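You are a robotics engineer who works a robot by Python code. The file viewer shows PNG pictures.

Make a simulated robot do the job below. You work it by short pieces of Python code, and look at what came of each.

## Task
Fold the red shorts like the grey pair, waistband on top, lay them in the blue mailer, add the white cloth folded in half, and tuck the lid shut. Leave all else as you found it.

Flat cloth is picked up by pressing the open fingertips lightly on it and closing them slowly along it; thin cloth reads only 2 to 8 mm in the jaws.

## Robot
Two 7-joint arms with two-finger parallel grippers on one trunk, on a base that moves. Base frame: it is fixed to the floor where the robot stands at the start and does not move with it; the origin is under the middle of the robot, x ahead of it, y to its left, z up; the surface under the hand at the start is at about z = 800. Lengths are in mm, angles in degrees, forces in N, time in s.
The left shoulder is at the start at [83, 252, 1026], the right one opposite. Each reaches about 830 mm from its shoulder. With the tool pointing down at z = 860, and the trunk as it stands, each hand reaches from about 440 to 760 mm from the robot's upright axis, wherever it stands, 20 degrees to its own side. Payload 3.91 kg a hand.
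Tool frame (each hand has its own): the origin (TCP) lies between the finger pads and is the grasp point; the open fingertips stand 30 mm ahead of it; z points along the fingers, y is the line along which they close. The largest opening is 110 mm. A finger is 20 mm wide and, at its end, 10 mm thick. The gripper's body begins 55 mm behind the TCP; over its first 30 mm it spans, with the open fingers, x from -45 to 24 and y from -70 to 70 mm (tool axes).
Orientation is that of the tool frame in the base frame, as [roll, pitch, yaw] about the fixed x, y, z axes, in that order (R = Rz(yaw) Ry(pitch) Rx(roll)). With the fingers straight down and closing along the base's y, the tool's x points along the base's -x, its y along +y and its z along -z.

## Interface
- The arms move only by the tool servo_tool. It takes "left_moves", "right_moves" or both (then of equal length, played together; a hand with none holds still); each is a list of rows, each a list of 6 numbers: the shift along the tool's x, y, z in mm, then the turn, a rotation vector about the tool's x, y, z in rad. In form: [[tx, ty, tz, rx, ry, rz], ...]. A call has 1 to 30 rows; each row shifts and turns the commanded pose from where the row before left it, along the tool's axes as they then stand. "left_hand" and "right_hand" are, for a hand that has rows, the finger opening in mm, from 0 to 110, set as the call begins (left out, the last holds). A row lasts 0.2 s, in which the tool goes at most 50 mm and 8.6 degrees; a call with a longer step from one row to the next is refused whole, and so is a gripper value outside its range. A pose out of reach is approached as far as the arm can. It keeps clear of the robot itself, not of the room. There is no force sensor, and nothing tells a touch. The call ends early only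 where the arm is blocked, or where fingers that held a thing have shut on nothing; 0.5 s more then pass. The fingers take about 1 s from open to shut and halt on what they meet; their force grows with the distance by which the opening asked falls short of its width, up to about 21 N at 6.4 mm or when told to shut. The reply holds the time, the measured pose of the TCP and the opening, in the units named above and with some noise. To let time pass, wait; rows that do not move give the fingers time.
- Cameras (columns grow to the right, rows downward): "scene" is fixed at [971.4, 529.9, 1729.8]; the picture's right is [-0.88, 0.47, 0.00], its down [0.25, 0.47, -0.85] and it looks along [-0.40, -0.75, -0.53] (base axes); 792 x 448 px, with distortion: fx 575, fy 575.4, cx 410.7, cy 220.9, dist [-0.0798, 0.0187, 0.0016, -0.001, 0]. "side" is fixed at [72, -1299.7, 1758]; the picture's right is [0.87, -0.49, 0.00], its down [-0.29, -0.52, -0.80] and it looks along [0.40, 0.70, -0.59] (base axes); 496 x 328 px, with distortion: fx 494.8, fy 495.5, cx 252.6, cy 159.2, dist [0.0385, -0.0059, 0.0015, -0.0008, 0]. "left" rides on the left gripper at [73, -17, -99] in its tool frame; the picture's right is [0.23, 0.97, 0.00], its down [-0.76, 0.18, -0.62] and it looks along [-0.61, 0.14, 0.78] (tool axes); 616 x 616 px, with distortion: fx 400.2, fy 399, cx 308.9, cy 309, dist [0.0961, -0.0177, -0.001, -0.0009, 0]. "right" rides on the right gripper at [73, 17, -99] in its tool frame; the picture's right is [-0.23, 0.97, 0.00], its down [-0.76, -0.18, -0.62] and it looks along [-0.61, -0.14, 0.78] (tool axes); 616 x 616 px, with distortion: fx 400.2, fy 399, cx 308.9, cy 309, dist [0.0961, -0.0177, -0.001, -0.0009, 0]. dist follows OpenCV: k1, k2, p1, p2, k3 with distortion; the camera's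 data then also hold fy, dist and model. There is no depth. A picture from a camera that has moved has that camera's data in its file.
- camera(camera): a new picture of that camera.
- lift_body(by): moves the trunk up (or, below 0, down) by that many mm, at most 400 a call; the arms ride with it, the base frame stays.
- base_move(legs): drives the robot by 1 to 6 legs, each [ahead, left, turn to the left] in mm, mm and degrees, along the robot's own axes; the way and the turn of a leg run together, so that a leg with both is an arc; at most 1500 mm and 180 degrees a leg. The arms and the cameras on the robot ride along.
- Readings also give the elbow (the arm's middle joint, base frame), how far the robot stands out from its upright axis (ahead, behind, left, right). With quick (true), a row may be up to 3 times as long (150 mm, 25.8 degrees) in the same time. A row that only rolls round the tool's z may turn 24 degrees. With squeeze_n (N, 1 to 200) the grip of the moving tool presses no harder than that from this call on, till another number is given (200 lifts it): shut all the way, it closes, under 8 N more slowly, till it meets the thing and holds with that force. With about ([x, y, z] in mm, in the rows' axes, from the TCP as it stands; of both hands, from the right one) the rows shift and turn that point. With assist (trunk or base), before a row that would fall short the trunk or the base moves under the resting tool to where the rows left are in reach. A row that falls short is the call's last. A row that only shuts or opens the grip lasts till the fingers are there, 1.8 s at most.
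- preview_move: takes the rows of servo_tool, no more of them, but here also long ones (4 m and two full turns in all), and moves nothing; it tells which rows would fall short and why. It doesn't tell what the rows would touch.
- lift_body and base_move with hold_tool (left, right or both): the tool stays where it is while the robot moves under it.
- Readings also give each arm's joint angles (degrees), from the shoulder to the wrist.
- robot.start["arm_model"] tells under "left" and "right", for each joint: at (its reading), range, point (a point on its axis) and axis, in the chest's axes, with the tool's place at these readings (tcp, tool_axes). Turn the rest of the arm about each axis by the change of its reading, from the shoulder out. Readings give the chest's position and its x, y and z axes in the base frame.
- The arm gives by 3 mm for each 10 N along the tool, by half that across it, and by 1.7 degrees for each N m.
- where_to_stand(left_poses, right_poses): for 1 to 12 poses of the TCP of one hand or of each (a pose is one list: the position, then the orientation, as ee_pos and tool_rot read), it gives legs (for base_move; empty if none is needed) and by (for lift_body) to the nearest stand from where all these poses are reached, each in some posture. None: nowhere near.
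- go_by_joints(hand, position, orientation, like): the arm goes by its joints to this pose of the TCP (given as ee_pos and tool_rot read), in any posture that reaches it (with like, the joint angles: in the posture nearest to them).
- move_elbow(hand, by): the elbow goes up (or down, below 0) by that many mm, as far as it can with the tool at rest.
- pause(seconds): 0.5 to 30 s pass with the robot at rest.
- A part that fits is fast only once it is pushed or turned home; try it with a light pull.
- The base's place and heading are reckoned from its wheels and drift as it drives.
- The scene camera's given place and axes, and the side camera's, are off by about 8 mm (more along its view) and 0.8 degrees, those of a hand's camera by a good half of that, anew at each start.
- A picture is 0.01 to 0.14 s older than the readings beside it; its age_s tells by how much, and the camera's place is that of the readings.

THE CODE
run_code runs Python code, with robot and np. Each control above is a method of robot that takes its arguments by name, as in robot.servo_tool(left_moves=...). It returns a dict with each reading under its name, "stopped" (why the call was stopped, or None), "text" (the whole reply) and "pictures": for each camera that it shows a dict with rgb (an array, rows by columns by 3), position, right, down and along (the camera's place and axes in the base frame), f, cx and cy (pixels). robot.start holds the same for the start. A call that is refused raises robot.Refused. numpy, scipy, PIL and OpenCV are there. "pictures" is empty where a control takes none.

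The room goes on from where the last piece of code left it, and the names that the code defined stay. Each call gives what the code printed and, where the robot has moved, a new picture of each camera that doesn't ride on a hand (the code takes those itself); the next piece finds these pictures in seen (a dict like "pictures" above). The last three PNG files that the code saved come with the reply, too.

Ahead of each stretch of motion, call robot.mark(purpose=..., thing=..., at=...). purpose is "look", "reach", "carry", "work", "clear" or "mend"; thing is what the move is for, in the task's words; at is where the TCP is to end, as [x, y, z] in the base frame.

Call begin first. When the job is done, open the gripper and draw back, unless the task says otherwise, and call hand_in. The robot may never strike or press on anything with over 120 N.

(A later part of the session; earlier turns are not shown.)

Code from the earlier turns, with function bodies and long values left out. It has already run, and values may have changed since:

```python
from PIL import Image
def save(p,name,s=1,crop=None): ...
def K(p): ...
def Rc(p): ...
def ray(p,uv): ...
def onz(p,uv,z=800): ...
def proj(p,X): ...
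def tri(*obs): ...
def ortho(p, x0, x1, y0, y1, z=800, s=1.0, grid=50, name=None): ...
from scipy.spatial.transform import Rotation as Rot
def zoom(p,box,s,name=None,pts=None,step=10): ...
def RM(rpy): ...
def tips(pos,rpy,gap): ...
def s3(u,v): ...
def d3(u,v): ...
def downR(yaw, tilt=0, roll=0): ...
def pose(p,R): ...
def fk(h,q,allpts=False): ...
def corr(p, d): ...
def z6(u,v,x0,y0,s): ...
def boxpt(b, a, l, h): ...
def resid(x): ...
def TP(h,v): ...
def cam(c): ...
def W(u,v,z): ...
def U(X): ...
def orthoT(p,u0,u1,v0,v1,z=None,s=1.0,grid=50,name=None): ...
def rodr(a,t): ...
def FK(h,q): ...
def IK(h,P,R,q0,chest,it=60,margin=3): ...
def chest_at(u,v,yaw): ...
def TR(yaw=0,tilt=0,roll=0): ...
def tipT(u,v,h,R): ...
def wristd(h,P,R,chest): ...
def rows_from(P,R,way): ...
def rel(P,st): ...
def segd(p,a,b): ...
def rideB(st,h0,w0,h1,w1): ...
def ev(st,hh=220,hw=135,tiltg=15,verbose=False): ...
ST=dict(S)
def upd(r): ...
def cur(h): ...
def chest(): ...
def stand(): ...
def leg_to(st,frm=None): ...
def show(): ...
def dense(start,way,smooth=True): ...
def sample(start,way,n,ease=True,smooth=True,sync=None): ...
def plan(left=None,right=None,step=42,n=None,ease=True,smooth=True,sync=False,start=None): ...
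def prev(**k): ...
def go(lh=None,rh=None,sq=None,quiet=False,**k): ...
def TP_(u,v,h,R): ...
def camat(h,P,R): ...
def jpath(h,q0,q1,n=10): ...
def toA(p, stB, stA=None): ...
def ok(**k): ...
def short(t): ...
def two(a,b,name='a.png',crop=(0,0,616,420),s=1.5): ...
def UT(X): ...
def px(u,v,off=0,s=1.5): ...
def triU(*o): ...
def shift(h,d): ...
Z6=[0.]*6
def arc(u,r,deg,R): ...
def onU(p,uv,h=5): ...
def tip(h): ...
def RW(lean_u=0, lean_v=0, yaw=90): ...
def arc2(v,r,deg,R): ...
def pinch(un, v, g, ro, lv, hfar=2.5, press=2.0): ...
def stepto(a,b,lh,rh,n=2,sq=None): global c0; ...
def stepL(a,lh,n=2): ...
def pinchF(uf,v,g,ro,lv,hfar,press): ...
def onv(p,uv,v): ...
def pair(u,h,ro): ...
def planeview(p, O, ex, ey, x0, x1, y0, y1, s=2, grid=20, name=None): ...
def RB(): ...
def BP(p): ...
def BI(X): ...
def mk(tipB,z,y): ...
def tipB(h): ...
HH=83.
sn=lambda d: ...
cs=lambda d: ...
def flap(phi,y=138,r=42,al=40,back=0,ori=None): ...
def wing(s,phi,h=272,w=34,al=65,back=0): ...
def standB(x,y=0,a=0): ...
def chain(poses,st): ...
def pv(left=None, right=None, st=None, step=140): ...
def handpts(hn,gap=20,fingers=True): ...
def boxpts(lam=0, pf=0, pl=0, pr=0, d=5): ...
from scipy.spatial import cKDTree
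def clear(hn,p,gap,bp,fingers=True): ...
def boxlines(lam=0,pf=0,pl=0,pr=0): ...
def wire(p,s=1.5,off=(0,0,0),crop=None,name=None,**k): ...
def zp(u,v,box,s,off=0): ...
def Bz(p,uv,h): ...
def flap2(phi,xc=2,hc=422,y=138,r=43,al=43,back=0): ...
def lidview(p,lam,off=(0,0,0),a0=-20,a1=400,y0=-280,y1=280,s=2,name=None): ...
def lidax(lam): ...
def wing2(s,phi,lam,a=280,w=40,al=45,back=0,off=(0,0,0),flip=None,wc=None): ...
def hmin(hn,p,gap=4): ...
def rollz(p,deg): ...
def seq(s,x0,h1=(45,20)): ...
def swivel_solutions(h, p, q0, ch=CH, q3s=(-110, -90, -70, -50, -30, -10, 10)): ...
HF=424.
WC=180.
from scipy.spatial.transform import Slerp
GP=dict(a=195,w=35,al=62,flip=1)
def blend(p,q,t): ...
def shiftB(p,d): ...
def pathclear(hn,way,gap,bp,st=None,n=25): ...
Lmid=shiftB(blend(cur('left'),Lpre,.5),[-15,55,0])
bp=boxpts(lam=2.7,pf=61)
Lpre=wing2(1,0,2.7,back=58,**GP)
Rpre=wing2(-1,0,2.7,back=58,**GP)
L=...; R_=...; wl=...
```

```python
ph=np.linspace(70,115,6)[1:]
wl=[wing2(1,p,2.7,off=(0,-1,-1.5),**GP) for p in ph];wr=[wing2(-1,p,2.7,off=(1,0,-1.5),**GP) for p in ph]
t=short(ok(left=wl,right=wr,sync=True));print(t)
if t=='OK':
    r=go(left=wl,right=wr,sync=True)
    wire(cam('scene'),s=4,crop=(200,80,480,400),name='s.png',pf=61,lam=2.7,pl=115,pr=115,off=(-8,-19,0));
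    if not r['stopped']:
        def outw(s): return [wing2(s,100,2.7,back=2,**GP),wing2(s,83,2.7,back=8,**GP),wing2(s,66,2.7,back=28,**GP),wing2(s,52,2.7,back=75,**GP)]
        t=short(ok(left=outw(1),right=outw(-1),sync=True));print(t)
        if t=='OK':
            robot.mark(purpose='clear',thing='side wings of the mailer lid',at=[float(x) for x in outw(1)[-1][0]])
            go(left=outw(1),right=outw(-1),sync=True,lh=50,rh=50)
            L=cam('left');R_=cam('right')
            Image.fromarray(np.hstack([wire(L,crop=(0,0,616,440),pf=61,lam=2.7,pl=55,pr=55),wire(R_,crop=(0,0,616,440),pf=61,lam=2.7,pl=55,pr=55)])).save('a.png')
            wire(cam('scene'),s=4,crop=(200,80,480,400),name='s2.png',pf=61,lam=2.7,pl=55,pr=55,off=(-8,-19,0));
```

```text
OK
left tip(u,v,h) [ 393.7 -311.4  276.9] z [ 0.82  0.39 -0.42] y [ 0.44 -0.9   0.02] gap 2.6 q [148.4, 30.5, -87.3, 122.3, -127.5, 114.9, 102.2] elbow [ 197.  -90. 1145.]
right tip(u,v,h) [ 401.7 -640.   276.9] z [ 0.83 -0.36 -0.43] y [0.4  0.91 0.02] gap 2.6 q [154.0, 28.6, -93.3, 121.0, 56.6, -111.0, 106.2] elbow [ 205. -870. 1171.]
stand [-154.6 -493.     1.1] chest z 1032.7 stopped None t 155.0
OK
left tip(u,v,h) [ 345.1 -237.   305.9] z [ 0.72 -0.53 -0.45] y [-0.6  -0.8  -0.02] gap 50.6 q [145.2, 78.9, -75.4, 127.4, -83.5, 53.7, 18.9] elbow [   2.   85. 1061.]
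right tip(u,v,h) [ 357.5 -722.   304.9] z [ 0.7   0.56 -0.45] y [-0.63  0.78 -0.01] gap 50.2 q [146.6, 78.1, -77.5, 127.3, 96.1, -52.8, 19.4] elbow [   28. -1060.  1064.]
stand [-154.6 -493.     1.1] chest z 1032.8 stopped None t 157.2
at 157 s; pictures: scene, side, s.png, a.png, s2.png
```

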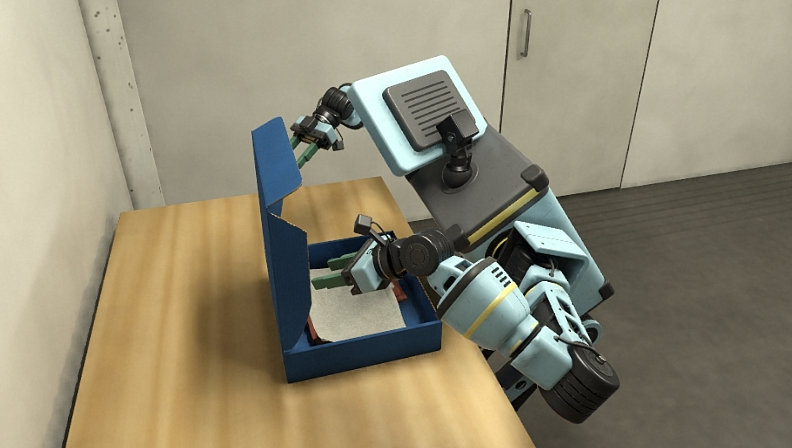

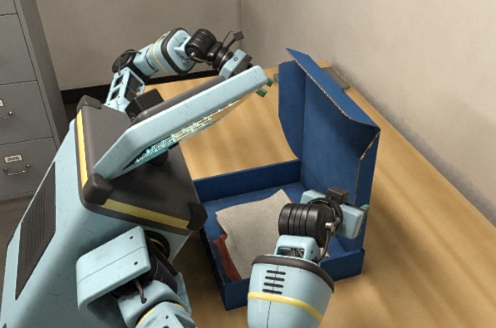

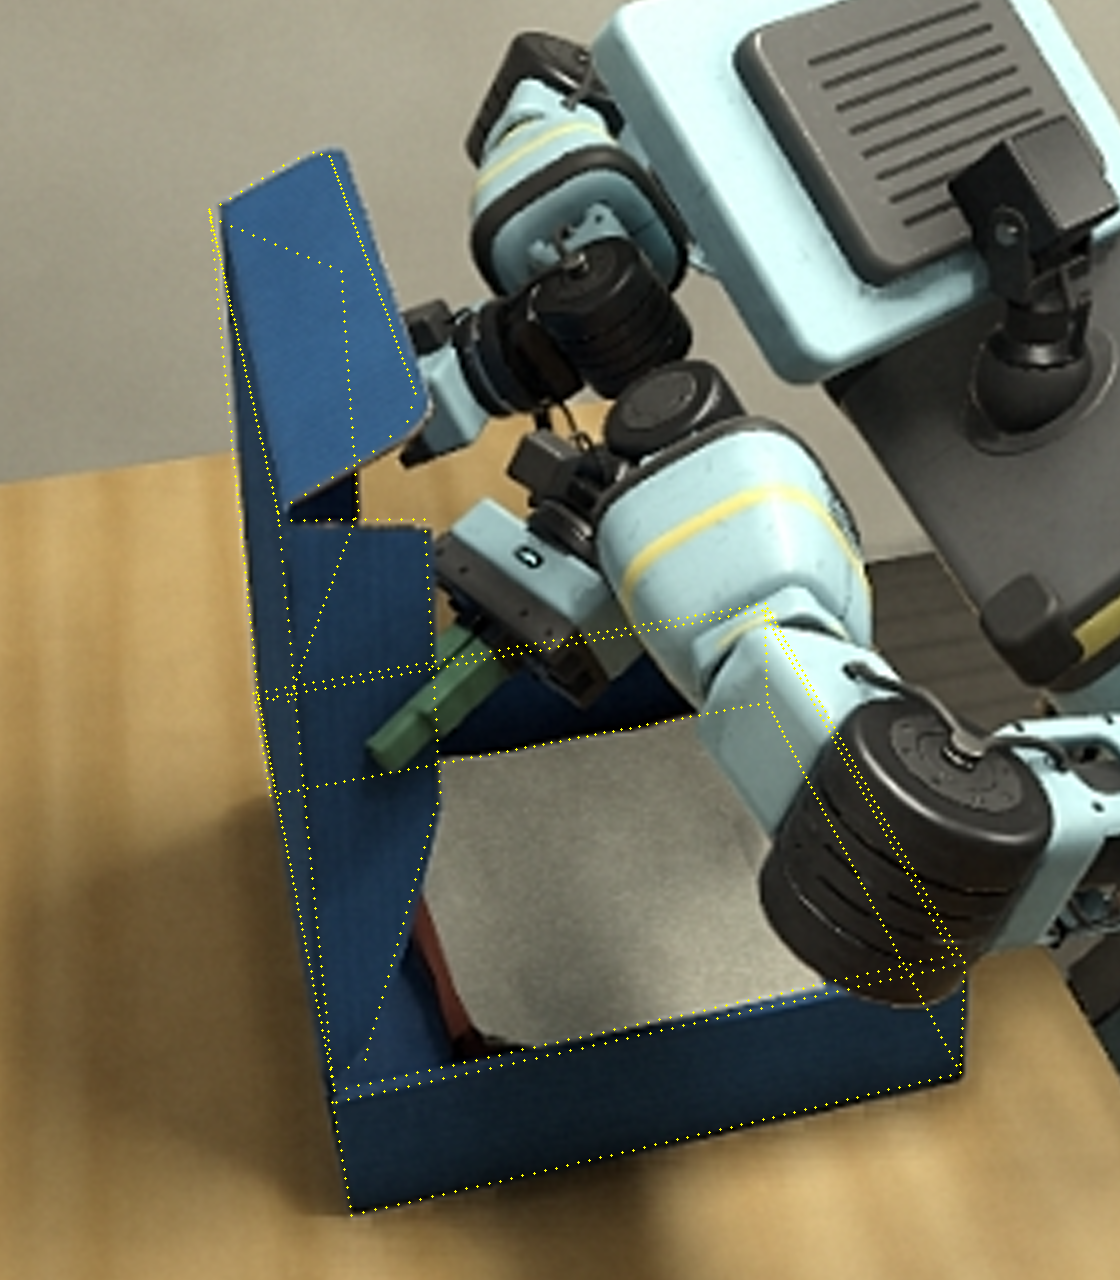

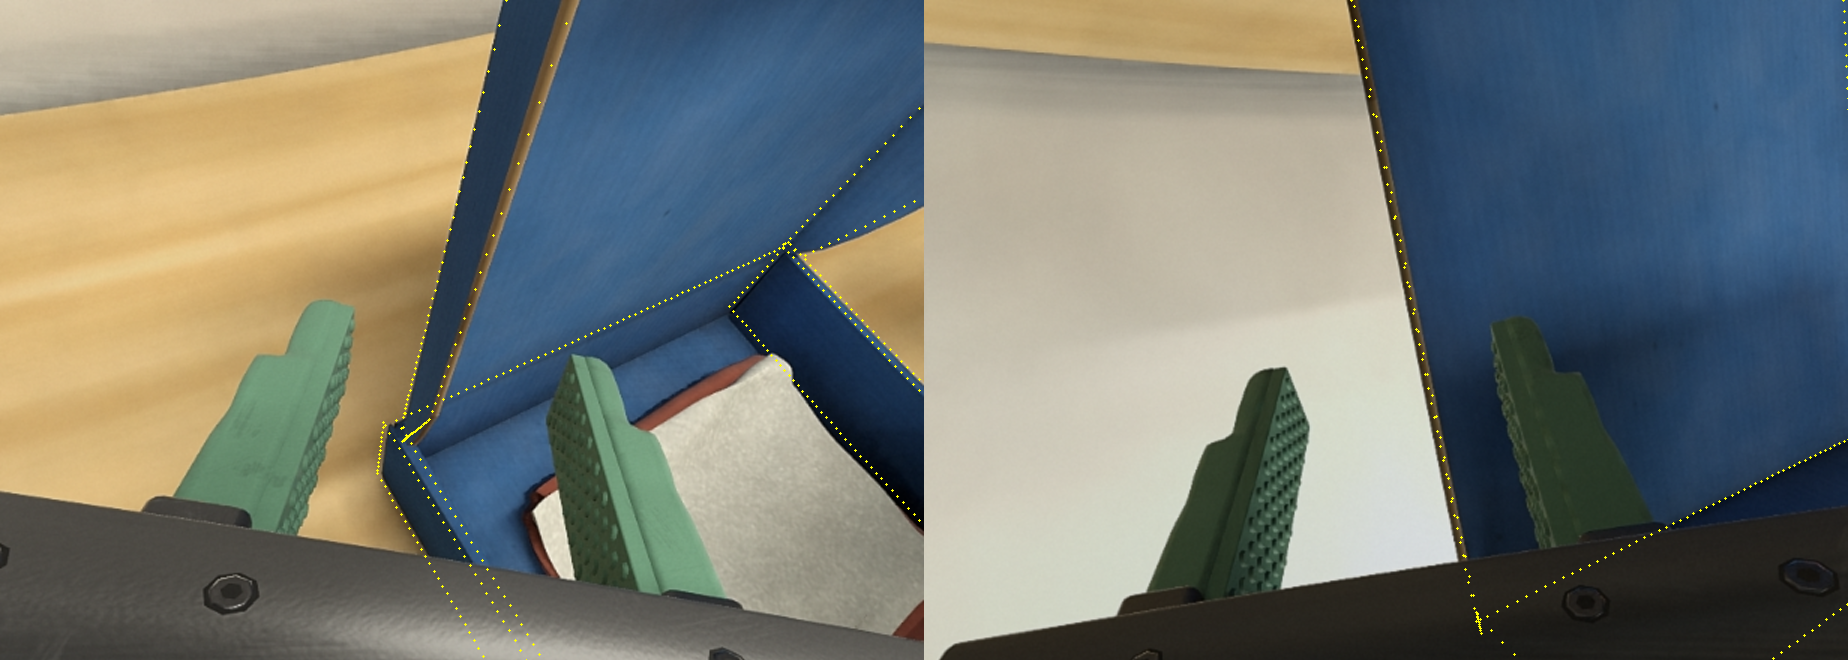

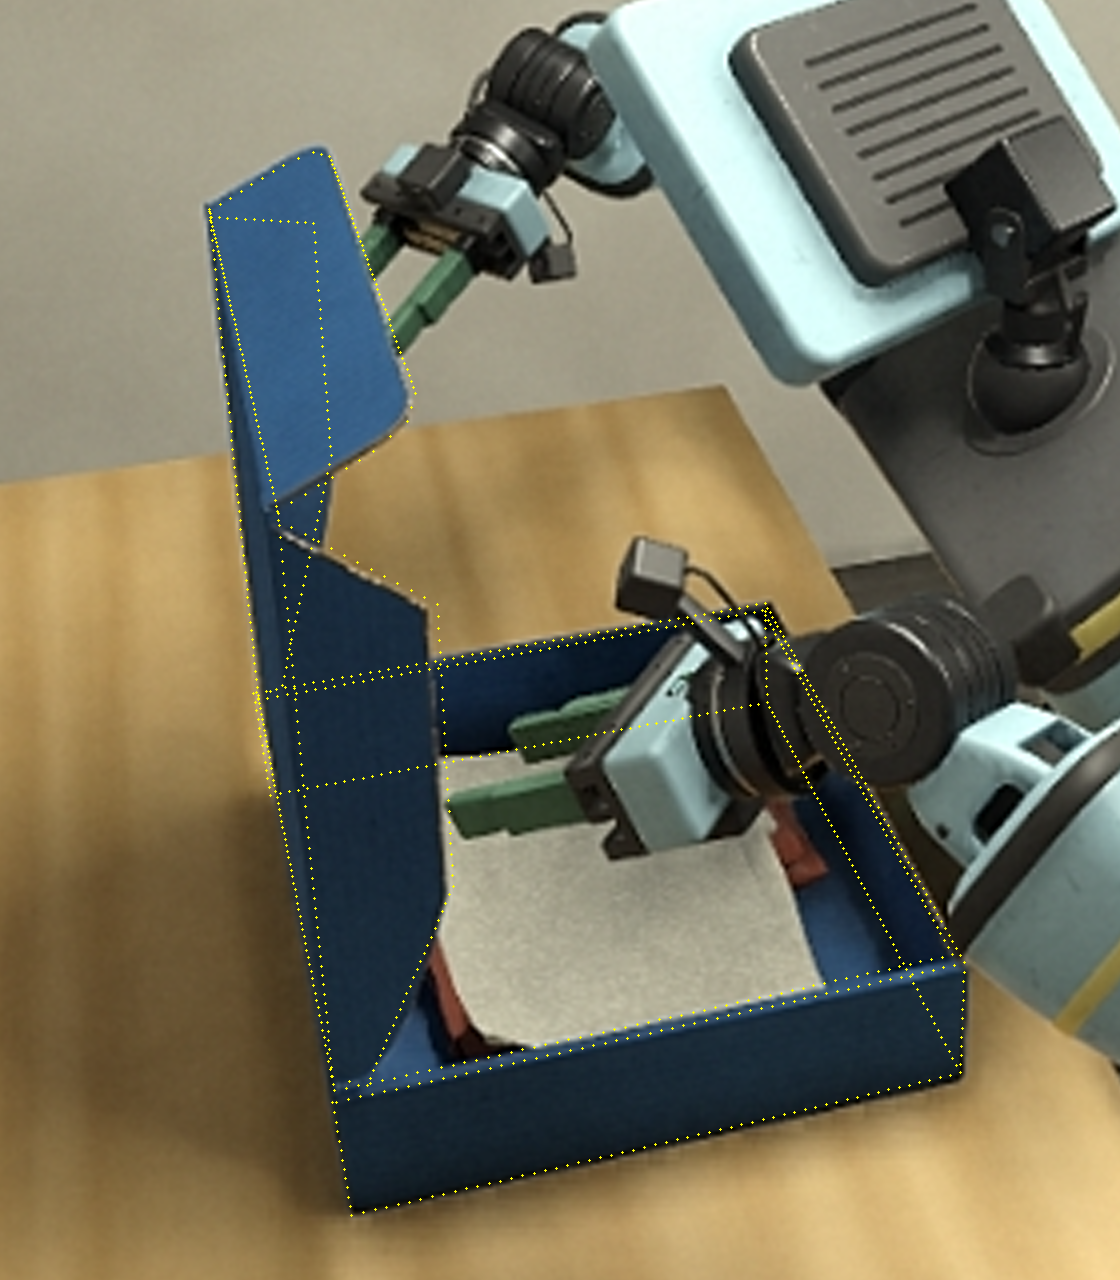

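```python
YV=np.array([0,1.,0])
def push(s,phi,lam,gam,beta=20,G=72,a=225,w=44,out=0,off=(0,0,0)):
    e,nn=lidax(lam);ew=cs(phi)*s*YV+sn(phi)*nn;no=-cs(phi)*nn+sn(phi)*s*YV
    z0=-s*YV*cs(gam)+nn*sn(gam);z=cs(beta)*z0-sn(beta)*e;c=nn*cs(gam)+s*YV*sn(gam);wd=cs(beta)*e+sn(beta)*z0
    outer=(c@no)<0
    C=np.array([0,0,HH])+np.array(off)+a*e+s*WC*YV+(w+(9 if outer else 0))*ew+(1.5+out)*no
    return mk(C-(G/2+(9 if outer else 0))*c-7*wd,z,c)
def vee(phi,lam,y=-70,t=44,r=44,off=(0,0,0),back=0,G=None):
    e,nn=lidax(lam);ef=cs(phi)*e+sn(phi)*nn;nf=sn(phi)*e-cs(phi)*nn
    A=np.array([0,y,HH])+np.array(off)+(HF-HH)*e;T=A-t*e-1.5*nn;F=A+r*ef+1.5*nf;c=F-T;g=np.linalg.norm(c);c/=g
    z=np.array([-c[2],0,c[0]]);z*=np.sign(z@nn)
    return mk((T+F)/2-back*z,z,c),g
def lower(s,g0=-45,dx=-25,a=225):
    K_=[(55,2,g0,0),(76,7,g0,0),(97,14,g0+5,0),(97,26,-25,0),(97,38,-6,0),(97,50,13,.2),(97,61,30,.6),(97,70,42,1)]
    return [push(s,55,2,g0,out=22,a=a)]+[push(s,p,l,g,a=a,off=(dx*k,0,0)) for p,l,g,k in K_]
for s,hn in((1,'left'),):
    for p,l,g in((55,2,-45),(76,7,-45),(97,14,-40),(97,38,-6),(97,50,13),(97,61,30),(97,70,42),(90,73,42)):
        print(p,l,g,clear(hn,push(s,p,l,g),72,boxpts(lam=l,pf=61,pl=p,pr=p,d=3)))
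for x0 in(-790,-820,-850):
    st=standB(x0);off=(-25,0,0)
    wl=lower(1);wr=lower(-1)
    wr2=wr+[shiftB(wr[-1],[-10,-35,50]),vee(61,70,off=off,back=55)[0],vee(61,70,off=off)[0],vee(85,72,off=off)[0],vee(106,75,off=off)[0],vee(106,80,off=off)[0]]
    print(x0,short(pv(left=wl,st=st)),'|',short(pv(right=wr2,st=st)))
print([round(vee(p,70)[1]) for p in(61,85,106)])
```

```text
55 2 -45 {'lid': 52, 'flap': 120, 'lw': 1, 'rw': 392, 'walls': 208}
76 7 -45 {'lid': 49, 'flap': 106, 'lw': 1, 'rw': 376, 'walls': 194}
97 14 -40 {'lid': 45, 'flap': 88, 'lw': 1, 'rw': 344, 'walls': 171}
97 38 -6 {'lid': 28, 'flap': 78, 'lw': 1, 'rw': 345, 'walls': 131}
97 50 13 {'lid': 26, 'flap': 66, 'lw': 1, 'rw': 338, 'walls': 94}
97 61 30 {'lid': 18, 'flap': 54, 'lw': 1, 'rw': 315, 'walls': 57}
97 70 42 {'lid': 9, 'flap': 47, 'lw': 1, 'rw': 300, 'walls': 26}
90 73 42 {'lid': 9, 'flap': 51, 'lw': 1, 'rw': 306, 'walls': 15}
-790 OK | OK
-820 OK | OK
-850 l:the arm is stretched; short by 4.0 | r:the arm is stretched; short by 4.0
[77, 67, 55]
at 157 s; pictures: scene, side
```

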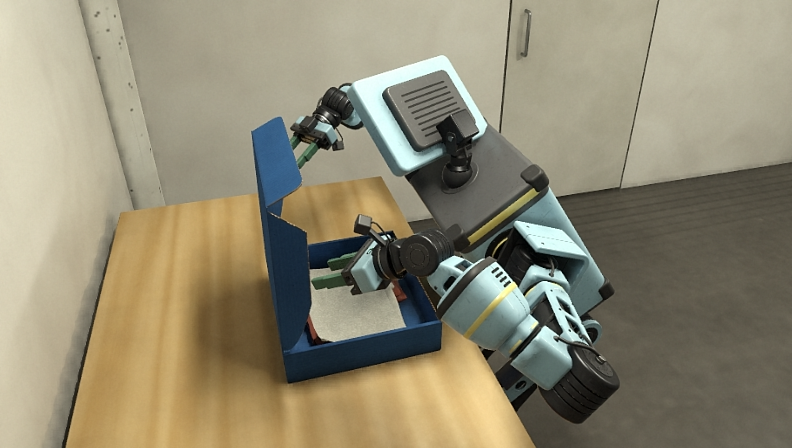

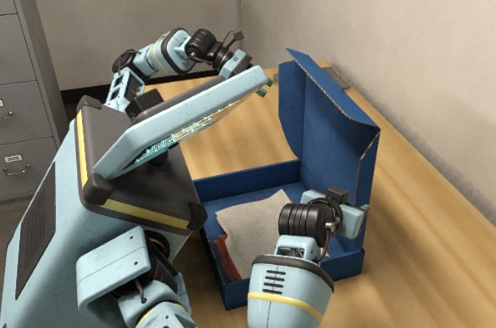

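```python
robot.mark(purpose='reach',thing='side wings of the mailer lid, from outside',at=[float(x) for x in push(1,55,2,-45)[0]])
s0=stand();stC=standB(-808);lg=leg_to((stC[0],stC[1],s0[2]));print(lg)
print(tipB('left'),tipB('right'))
r=upd(robot.base_move(legs=[lg],hold_tool='both'));show();print(tipB('left'),tipB('right'))
L=cam('left');R_=cam('right')
Image.fromarray(np.hstack([wire(L,crop=(0,0,616,440),pf=61,lam=2.2,pl=55,pr=55),wire(R_,crop=(0,0,616,440),pf=61,lam=2.2,pl=55,pr=55)])).save('a.png')
```

```text
[-214.25234667421665, 2.9965073876114783, 0.0]
[-88.4 240.9 305.9] [ -87.  -244.3  304.9]
left tip(u,v,h) [ 353.3 -236.7  304.9] z [ 0.72 -0.53 -0.45] y [-0.59 -0.8  -0.01] gap 50.6 q [137.9, 50.8, -79.3, 82.0, -79.4, 48.8, -5.8] elbow [ -62.    5. 1081.]
right tip(u,v,h) [ 364.9 -722.6  303.9] z [ 0.7   0.56 -0.45] y [-0.63  0.78 -0.01] gap 50.2 q [138.3, 50.6, -80.1, 81.3, 101.7, -48.4, -6.9] elbow [ -42. -978. 1083.]
stand [-363.2 -491.9    1.5] chest z 1033.4 stopped None t 162.0
[-80.2 241.  304.9] [ -79.6 -245.   303.9]
at 162 s; pictures: scene, side, a.png
```

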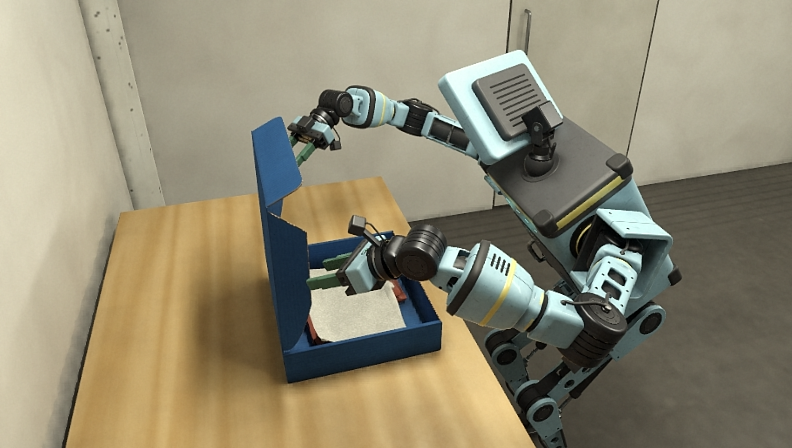

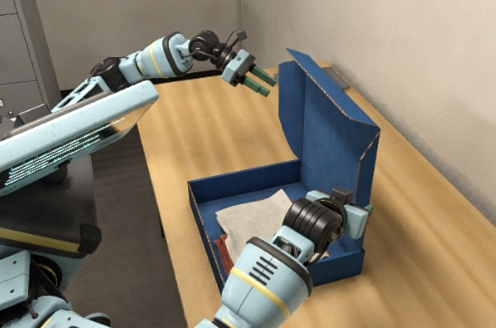

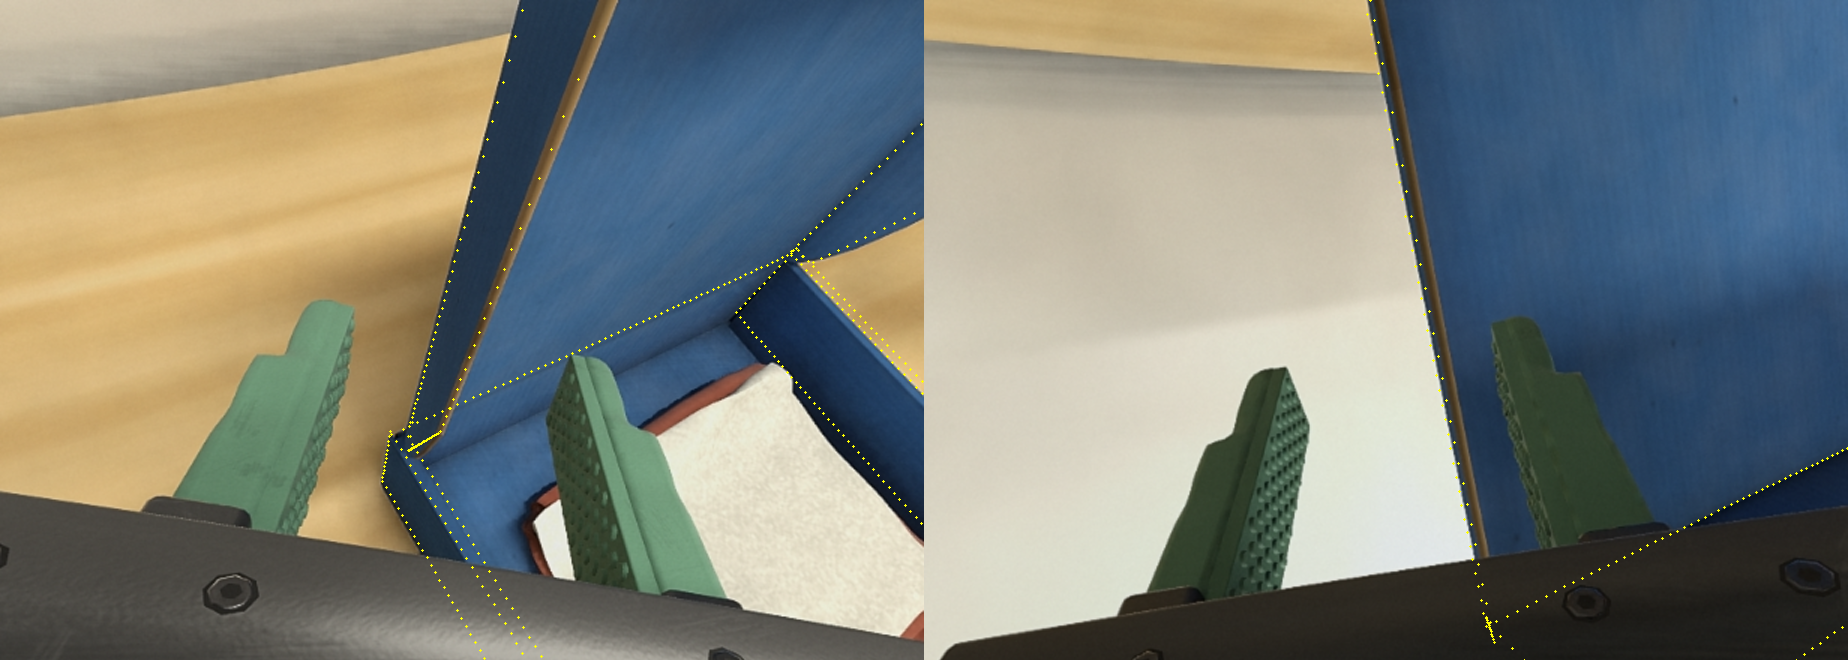

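```python
bp=boxpts(lam=2.2,pf=61,pl=55,pr=55,d=3)
def appr(s,hn):
    pre=push(s,55,2.2,-45,out=16);return [shiftB(blend(cur(hn),pre,.3),[-24,s*36,0]),shiftB(pre,[-10,s*12,0]),push(s,55,2.2,-45,out=3)]
al_,ar_=appr(1,'left'),appr(-1,'right')
print(pathclear('left',al_[:2],72,bp),pathclear('right',ar_[:2],72,bp))
wl=al_+[push(1,76,6,-45),push(1,97,14,-40)];wr=ar_+[push(-1,76,6,-45),push(-1,97,14,-40)]
print(short(ok(left=wl,right=wr,sync=True,step=26)))
for p in sample(cur('left'),wl,14,True,True,None): print(BI(p[0]+30*p[1][:,2]),clear('left',p,72,bp)['lw'])
```

```text
{'lid': 71, 'flap': 124, 'lw': 17, 'rw': 400, 'walls': 212} {'lid': 69, 'flap': 133, 'lw': 403, 'rw': 15, 'walls': 212}
OK
[-82.2 252.3 304.7] 31
[-84.4 269.7 304.4] 37
[-84.2 281.7 303.9] 44
[-75.  282.  303.2] 38
[-53.1 280.8 302.1] 24
[-31.  277.  301.2] 20
[-21.4 269.1 301.1] 19
[-19.2 250.6 300.9] 5
[-26.5 238.6 300.2] 1
[-42.8 228.4 298.2] 13
[-53.4 220.1 296.2] 26
[-62.8 212.7 293.8] 29
[-69.1 207.9 291.5] 21
[-72.1 205.8 290.1] 17
at 162 s; pictures: scene, side
```

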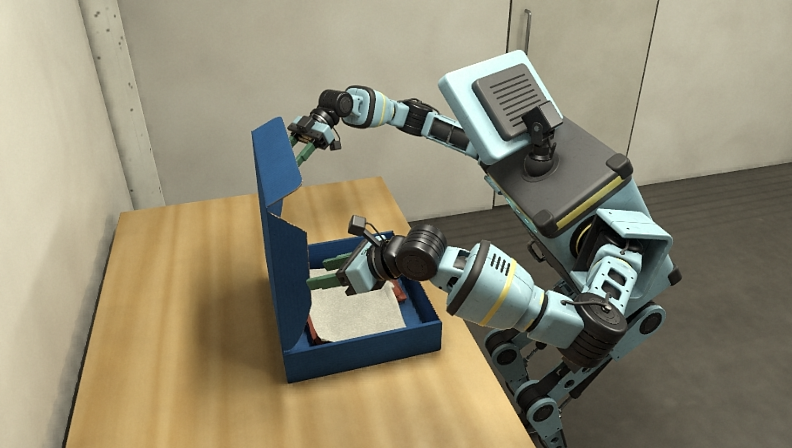

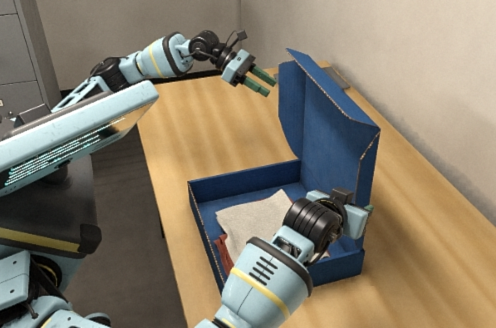

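```python
go(left=al_,right=ar_,sync=True,step=26,lh=72,rh=72,quiet=True)
robot.mark(purpose='work',thing='side wings and lid of the mailer',at=[float(x) for x in push(1,97,70,42,off=(-25,0,0))[0]])
go(left=wl[3:],right=wr[3:],sync=True,step=16)
L=cam('left');R_=cam('right');k=dict(pf=61,lam=14,pl=97,pr=97)
Image.fromarray(np.hstack([wire(L,crop=(0,0,616,440),**k),wire(R_,crop=(0,0,616,440),**k)])).save('a.png')
wire(cam('scene'),s=4,crop=(200,80,480,400),name='s.png',off=(-8,-19,0),**k);
```

```text
left tip(u,v,h) [ 361.5 -270.7  291.5] z [ 0.69 -0.7  -0.19] y [-0.73 -0.66 -0.18] gap 71.7 q [121.7, 50.4, -67.2, 83.0, -67.5, 34.6, -36.5] elbow [ -53.    3. 1024.]
right tip(u,v,h) [ 370.9 -684.1  290.5] z [ 0.65  0.74 -0.18] y [-0.76  0.63 -0.18] gap 71.7 q [121.7, 49.9, -67.4, 82.3, 113.9, -34.5, -37.8] elbow [ -33. -976. 1023.]
stand [-363.3 -491.9    1.5] chest z 1034.6 stopped None t 165.5
at 166 s; pictures: scene, side, a.png, s.png
```

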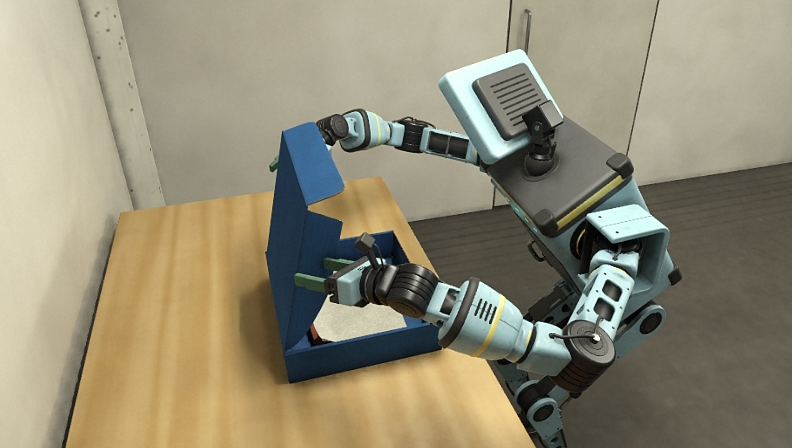

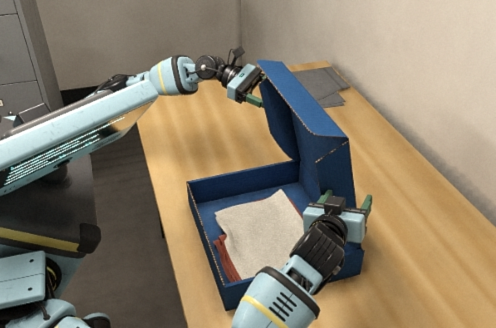

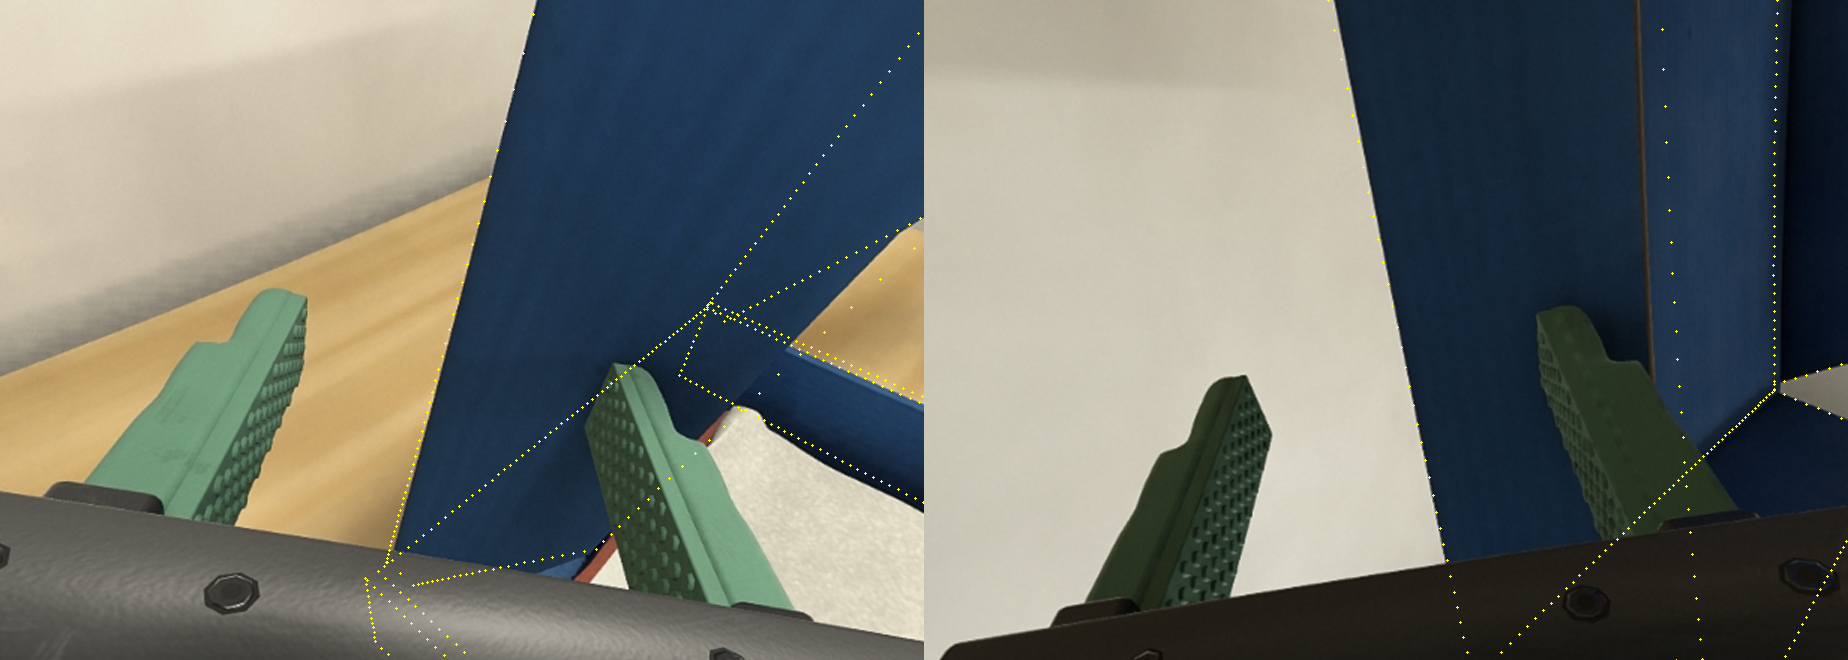

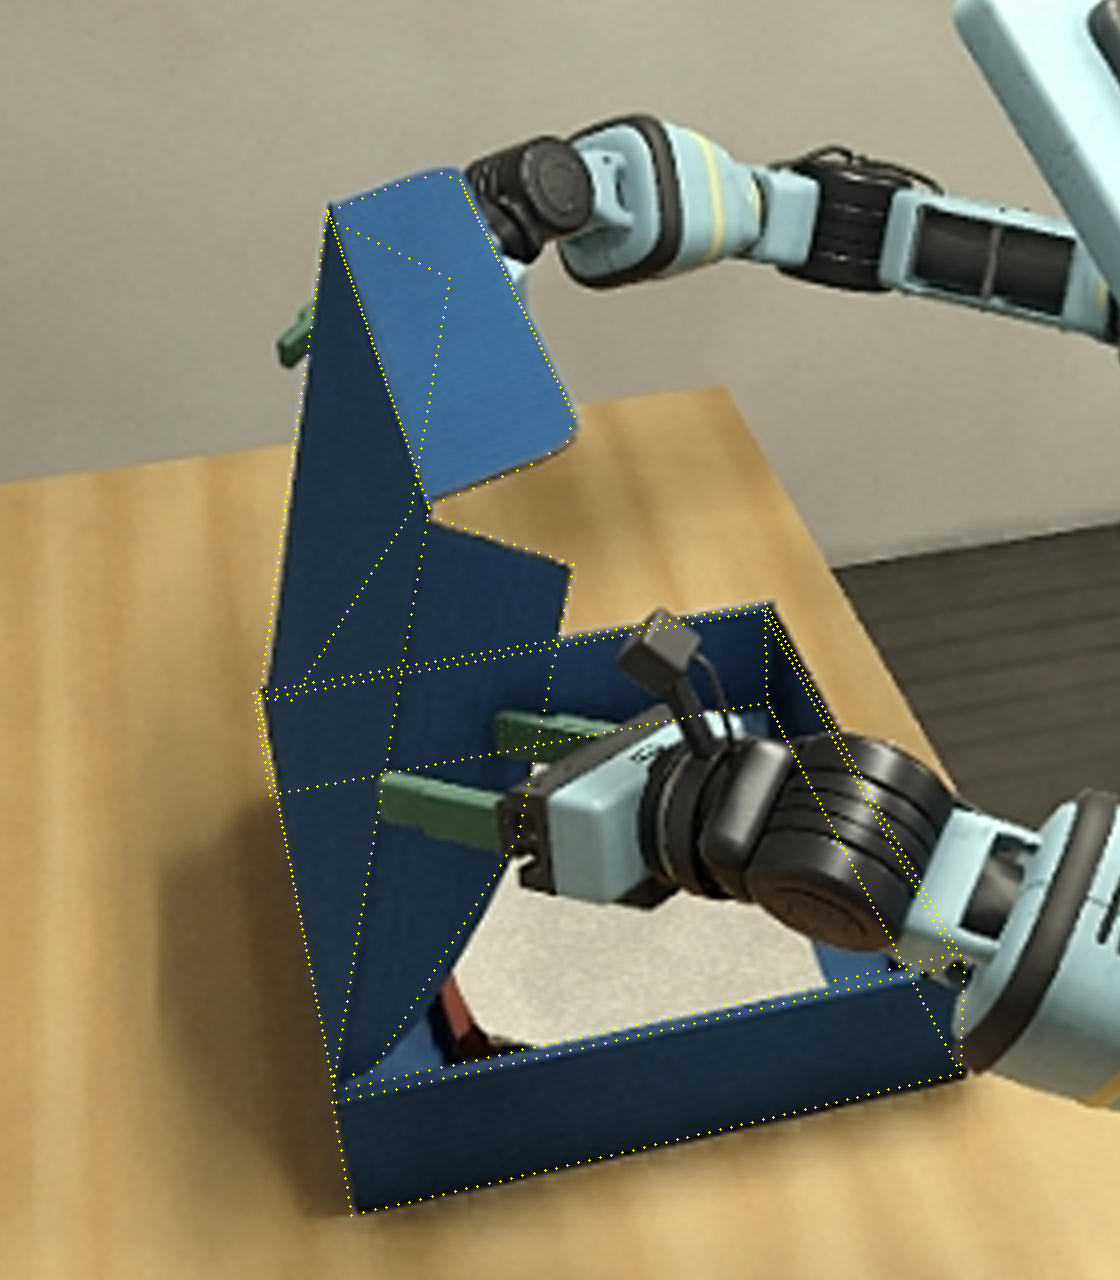

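```python
K1=[(97,26,-25,0),(97,38,-6,0),(97,50,13,.2)]
wl=[push(1,p,l,g,off=(-25*k,0,0)) for p,l,g,k in K1];wr=[push(-1,p,l,g,off=(-25*k,0,0)) for p,l,g,k in K1]
t=short(ok(left=wl,right=wr,sync=True,step=30));print(t)
if t=='OK':
    go(left=wl,right=wr,sync=True,step=30)
    L=cam('left');R_=cam('right');k=dict(pf=61,lam=50,pl=97,pr=97)
    Image.fromarray(np.hstack([wire(L,crop=(0,0,616,440),off=(-5,0,0),**k),wire(R_,crop=(0,0,616,440),off=(-5,0,0),**k)])).save('a.png')
    wire(cam('scene'),s=4,crop=(240,120,500,400),name='s.png',off=(-13,-19,0),**k);save(cam('side'),'d.png',4,(150,100,420,328))
```

```text
OK
left tip(u,v,h) [ 257.3 -310.   216.7] z [ 0.14 -0.91 -0.39] y [-0.63  0.21 -0.74] gap 72.6 q [110.4, 46.1, -53.0, 79.6, -52.4, 71.0, -106.2] elbow [-42. -12. 979.]
right tip(u,v,h) [ 265.6 -650.4  216.8] z [ 0.11  0.92 -0.38] y [-0.62 -0.24 -0.75] gap 72.6 q [110.5, 45.7, -53.2, 79.0, 127.8, -71.0, -106.9] elbow [ -23. -960.  979.]
stand [-363.3 -491.9    1.5] chest z 1033.7 stopped None t 168.9
at 169 s; pictures: scene, side, a.png, s.png, d.png
```

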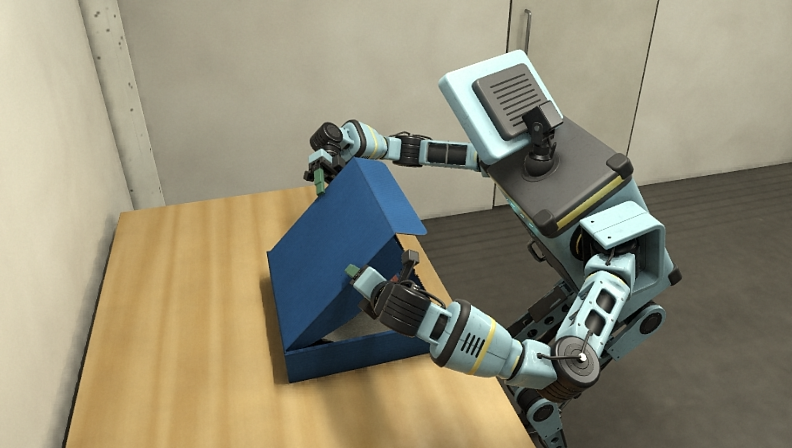

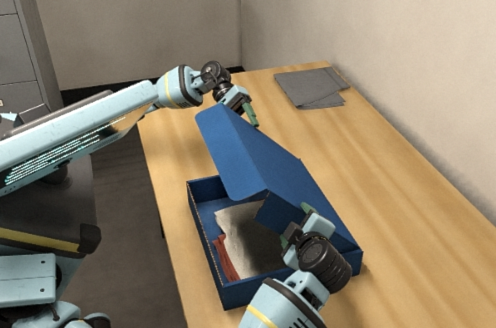

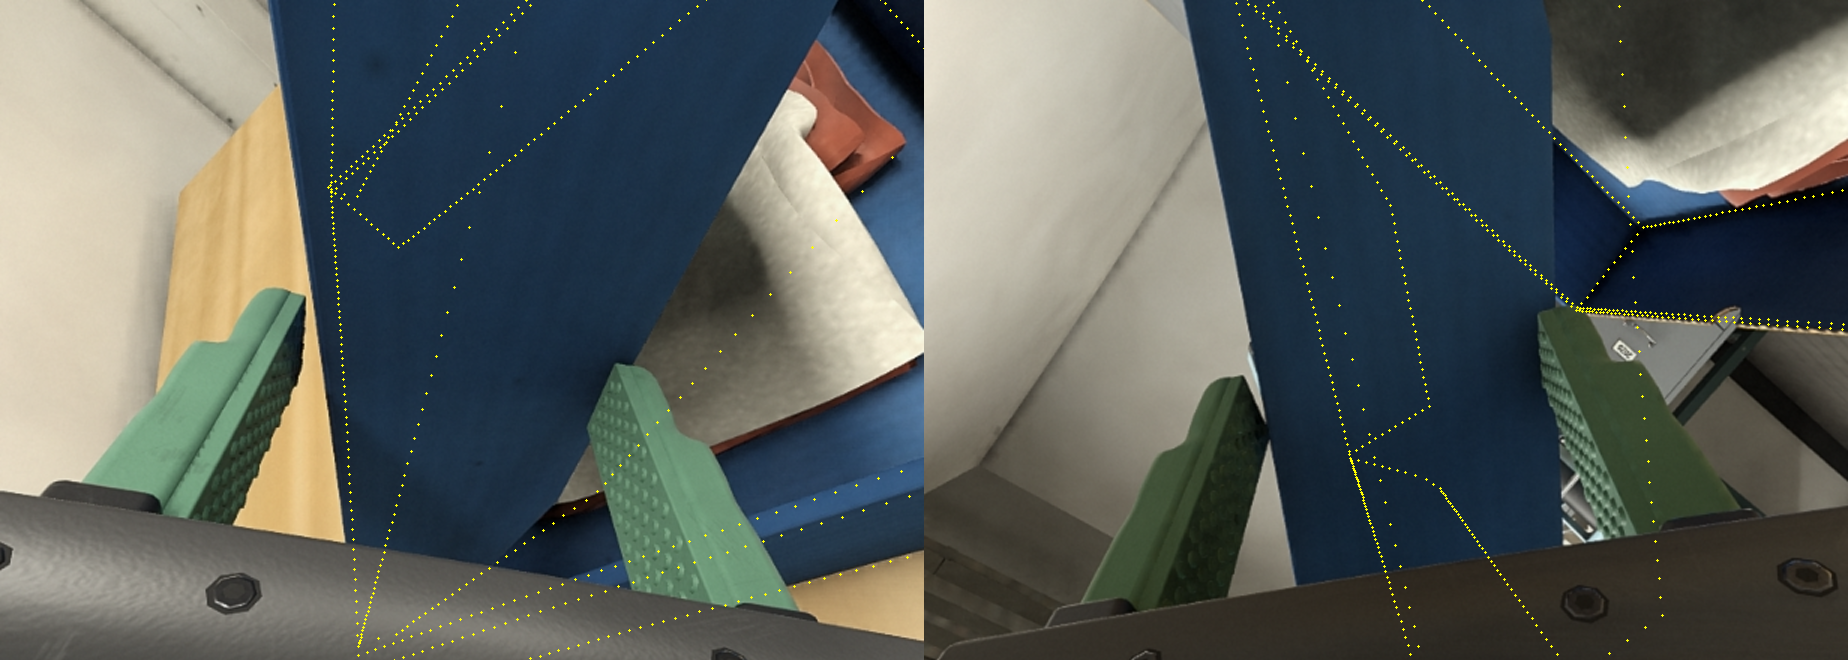

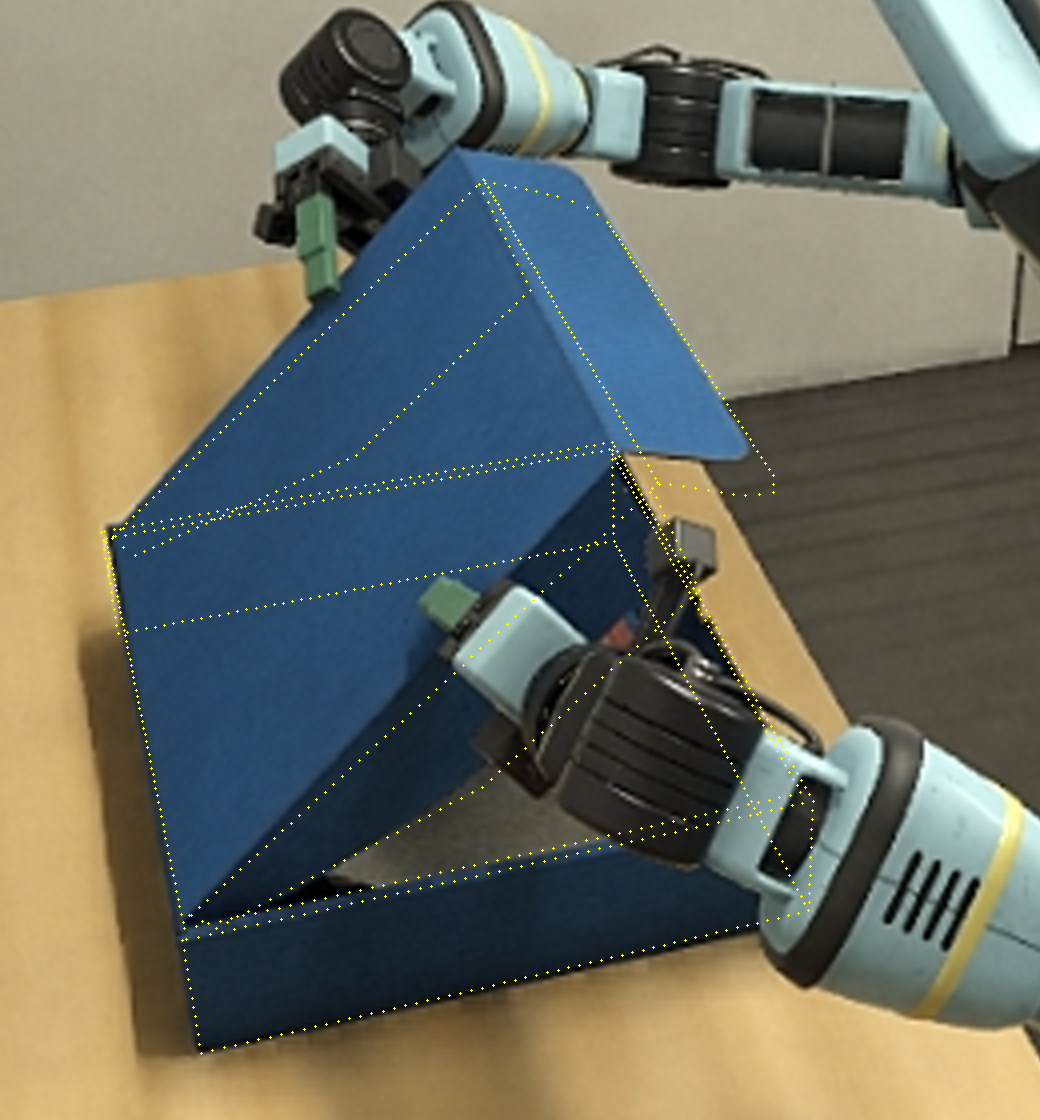

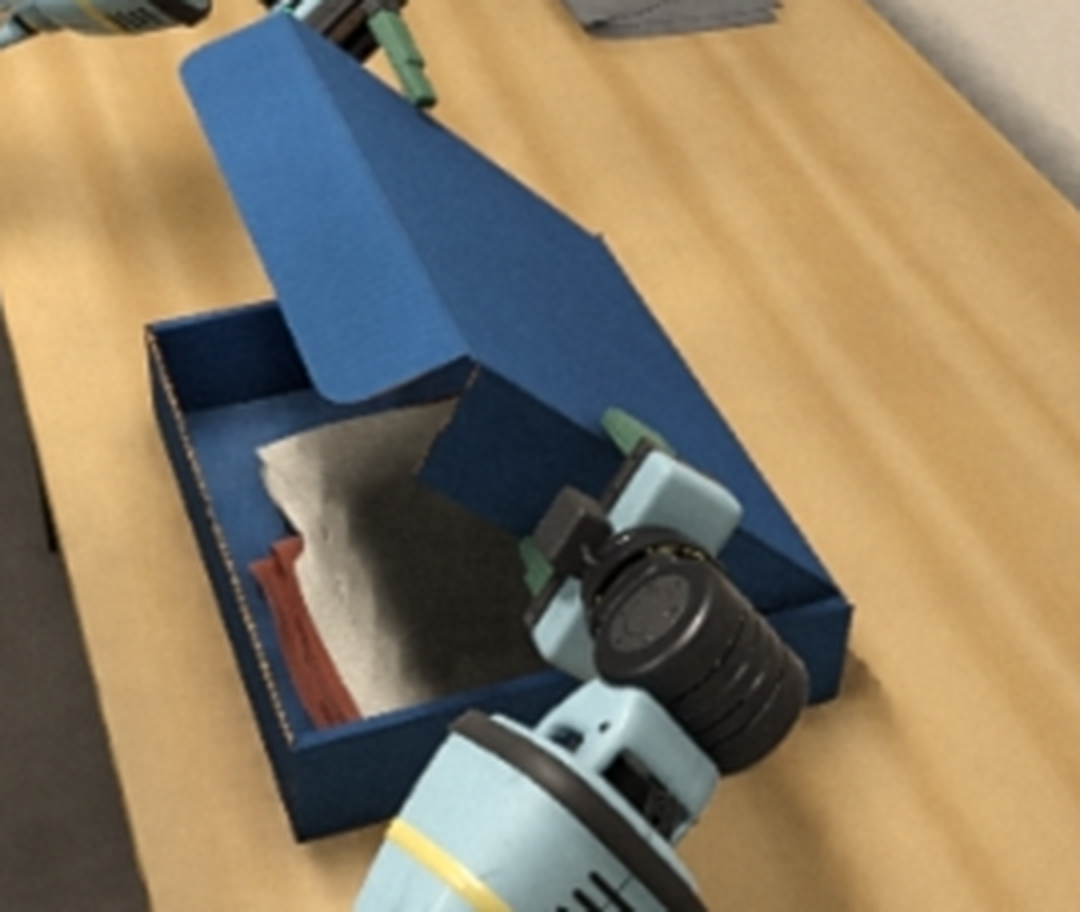

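```python
k=dict(pf=61,lam=44.5,pl=100,pr=98)
Image.fromarray(np.hstack([wire(L,crop=(0,0,616,440),off=(-5,0,0),**k),wire(R_,crop=(0,0,616,440),off=(-5,0,0),**k)])).save('a.png')
S3=cam('scene');wire(S3,s=4,crop=(240,120,500,400),name='s.png',off=(-13,-19,0),**k)
g=dict(S3);g['rgb']=(255*(S3['rgb']/255.)**.55).astype(np.uint8);D3=cam('side');g2=dict(D3);g2['rgb']=(255*(D3['rgb']/255.)**.55).astype(np.uint8)
Image.fromarray(np.hstack([zoom(g,(275,310,345,380),12),zoom(g2,(305,210,375,280),12)])).save('d.png')
def lidco(X,lam,off=(0,0,0)):
    e,nn=lidax(lam);b=BI(X)-np.array(off)-[0,0,HH];return np.array([b@e,b@nn,b[1]]).round(1)
for hn in('left','right'):
    P,R=cur(hn)
    for nm,v in(('lower pad',(0,36,30)),('lower outer',(0,46,30)),('upper pad',(0,-36,30)),('upper pad 20 back',(0,-36,10))): print(hn,nm,lidco(P+R@np.array(v,float),44.5,(-5,0,0)))
```

```text
left lower pad [213.2  64.4 178.1]
left lower outer [212.3  74.1 180.4]
left upper pad [219.8  -5.4 161.6]
left upper pad 20 back [227.   -9.  179.9]
right lower pad [ 212.8   64.  -178.7]
right lower outer [ 211.9   73.7 -180.9]
right upper pad [ 219.6   -5.8 -162.6]
right upper pad 20 back [ 226.8   -9.3 -180.9]
at 169 s; pictures: a.png, s.png, d.png
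```

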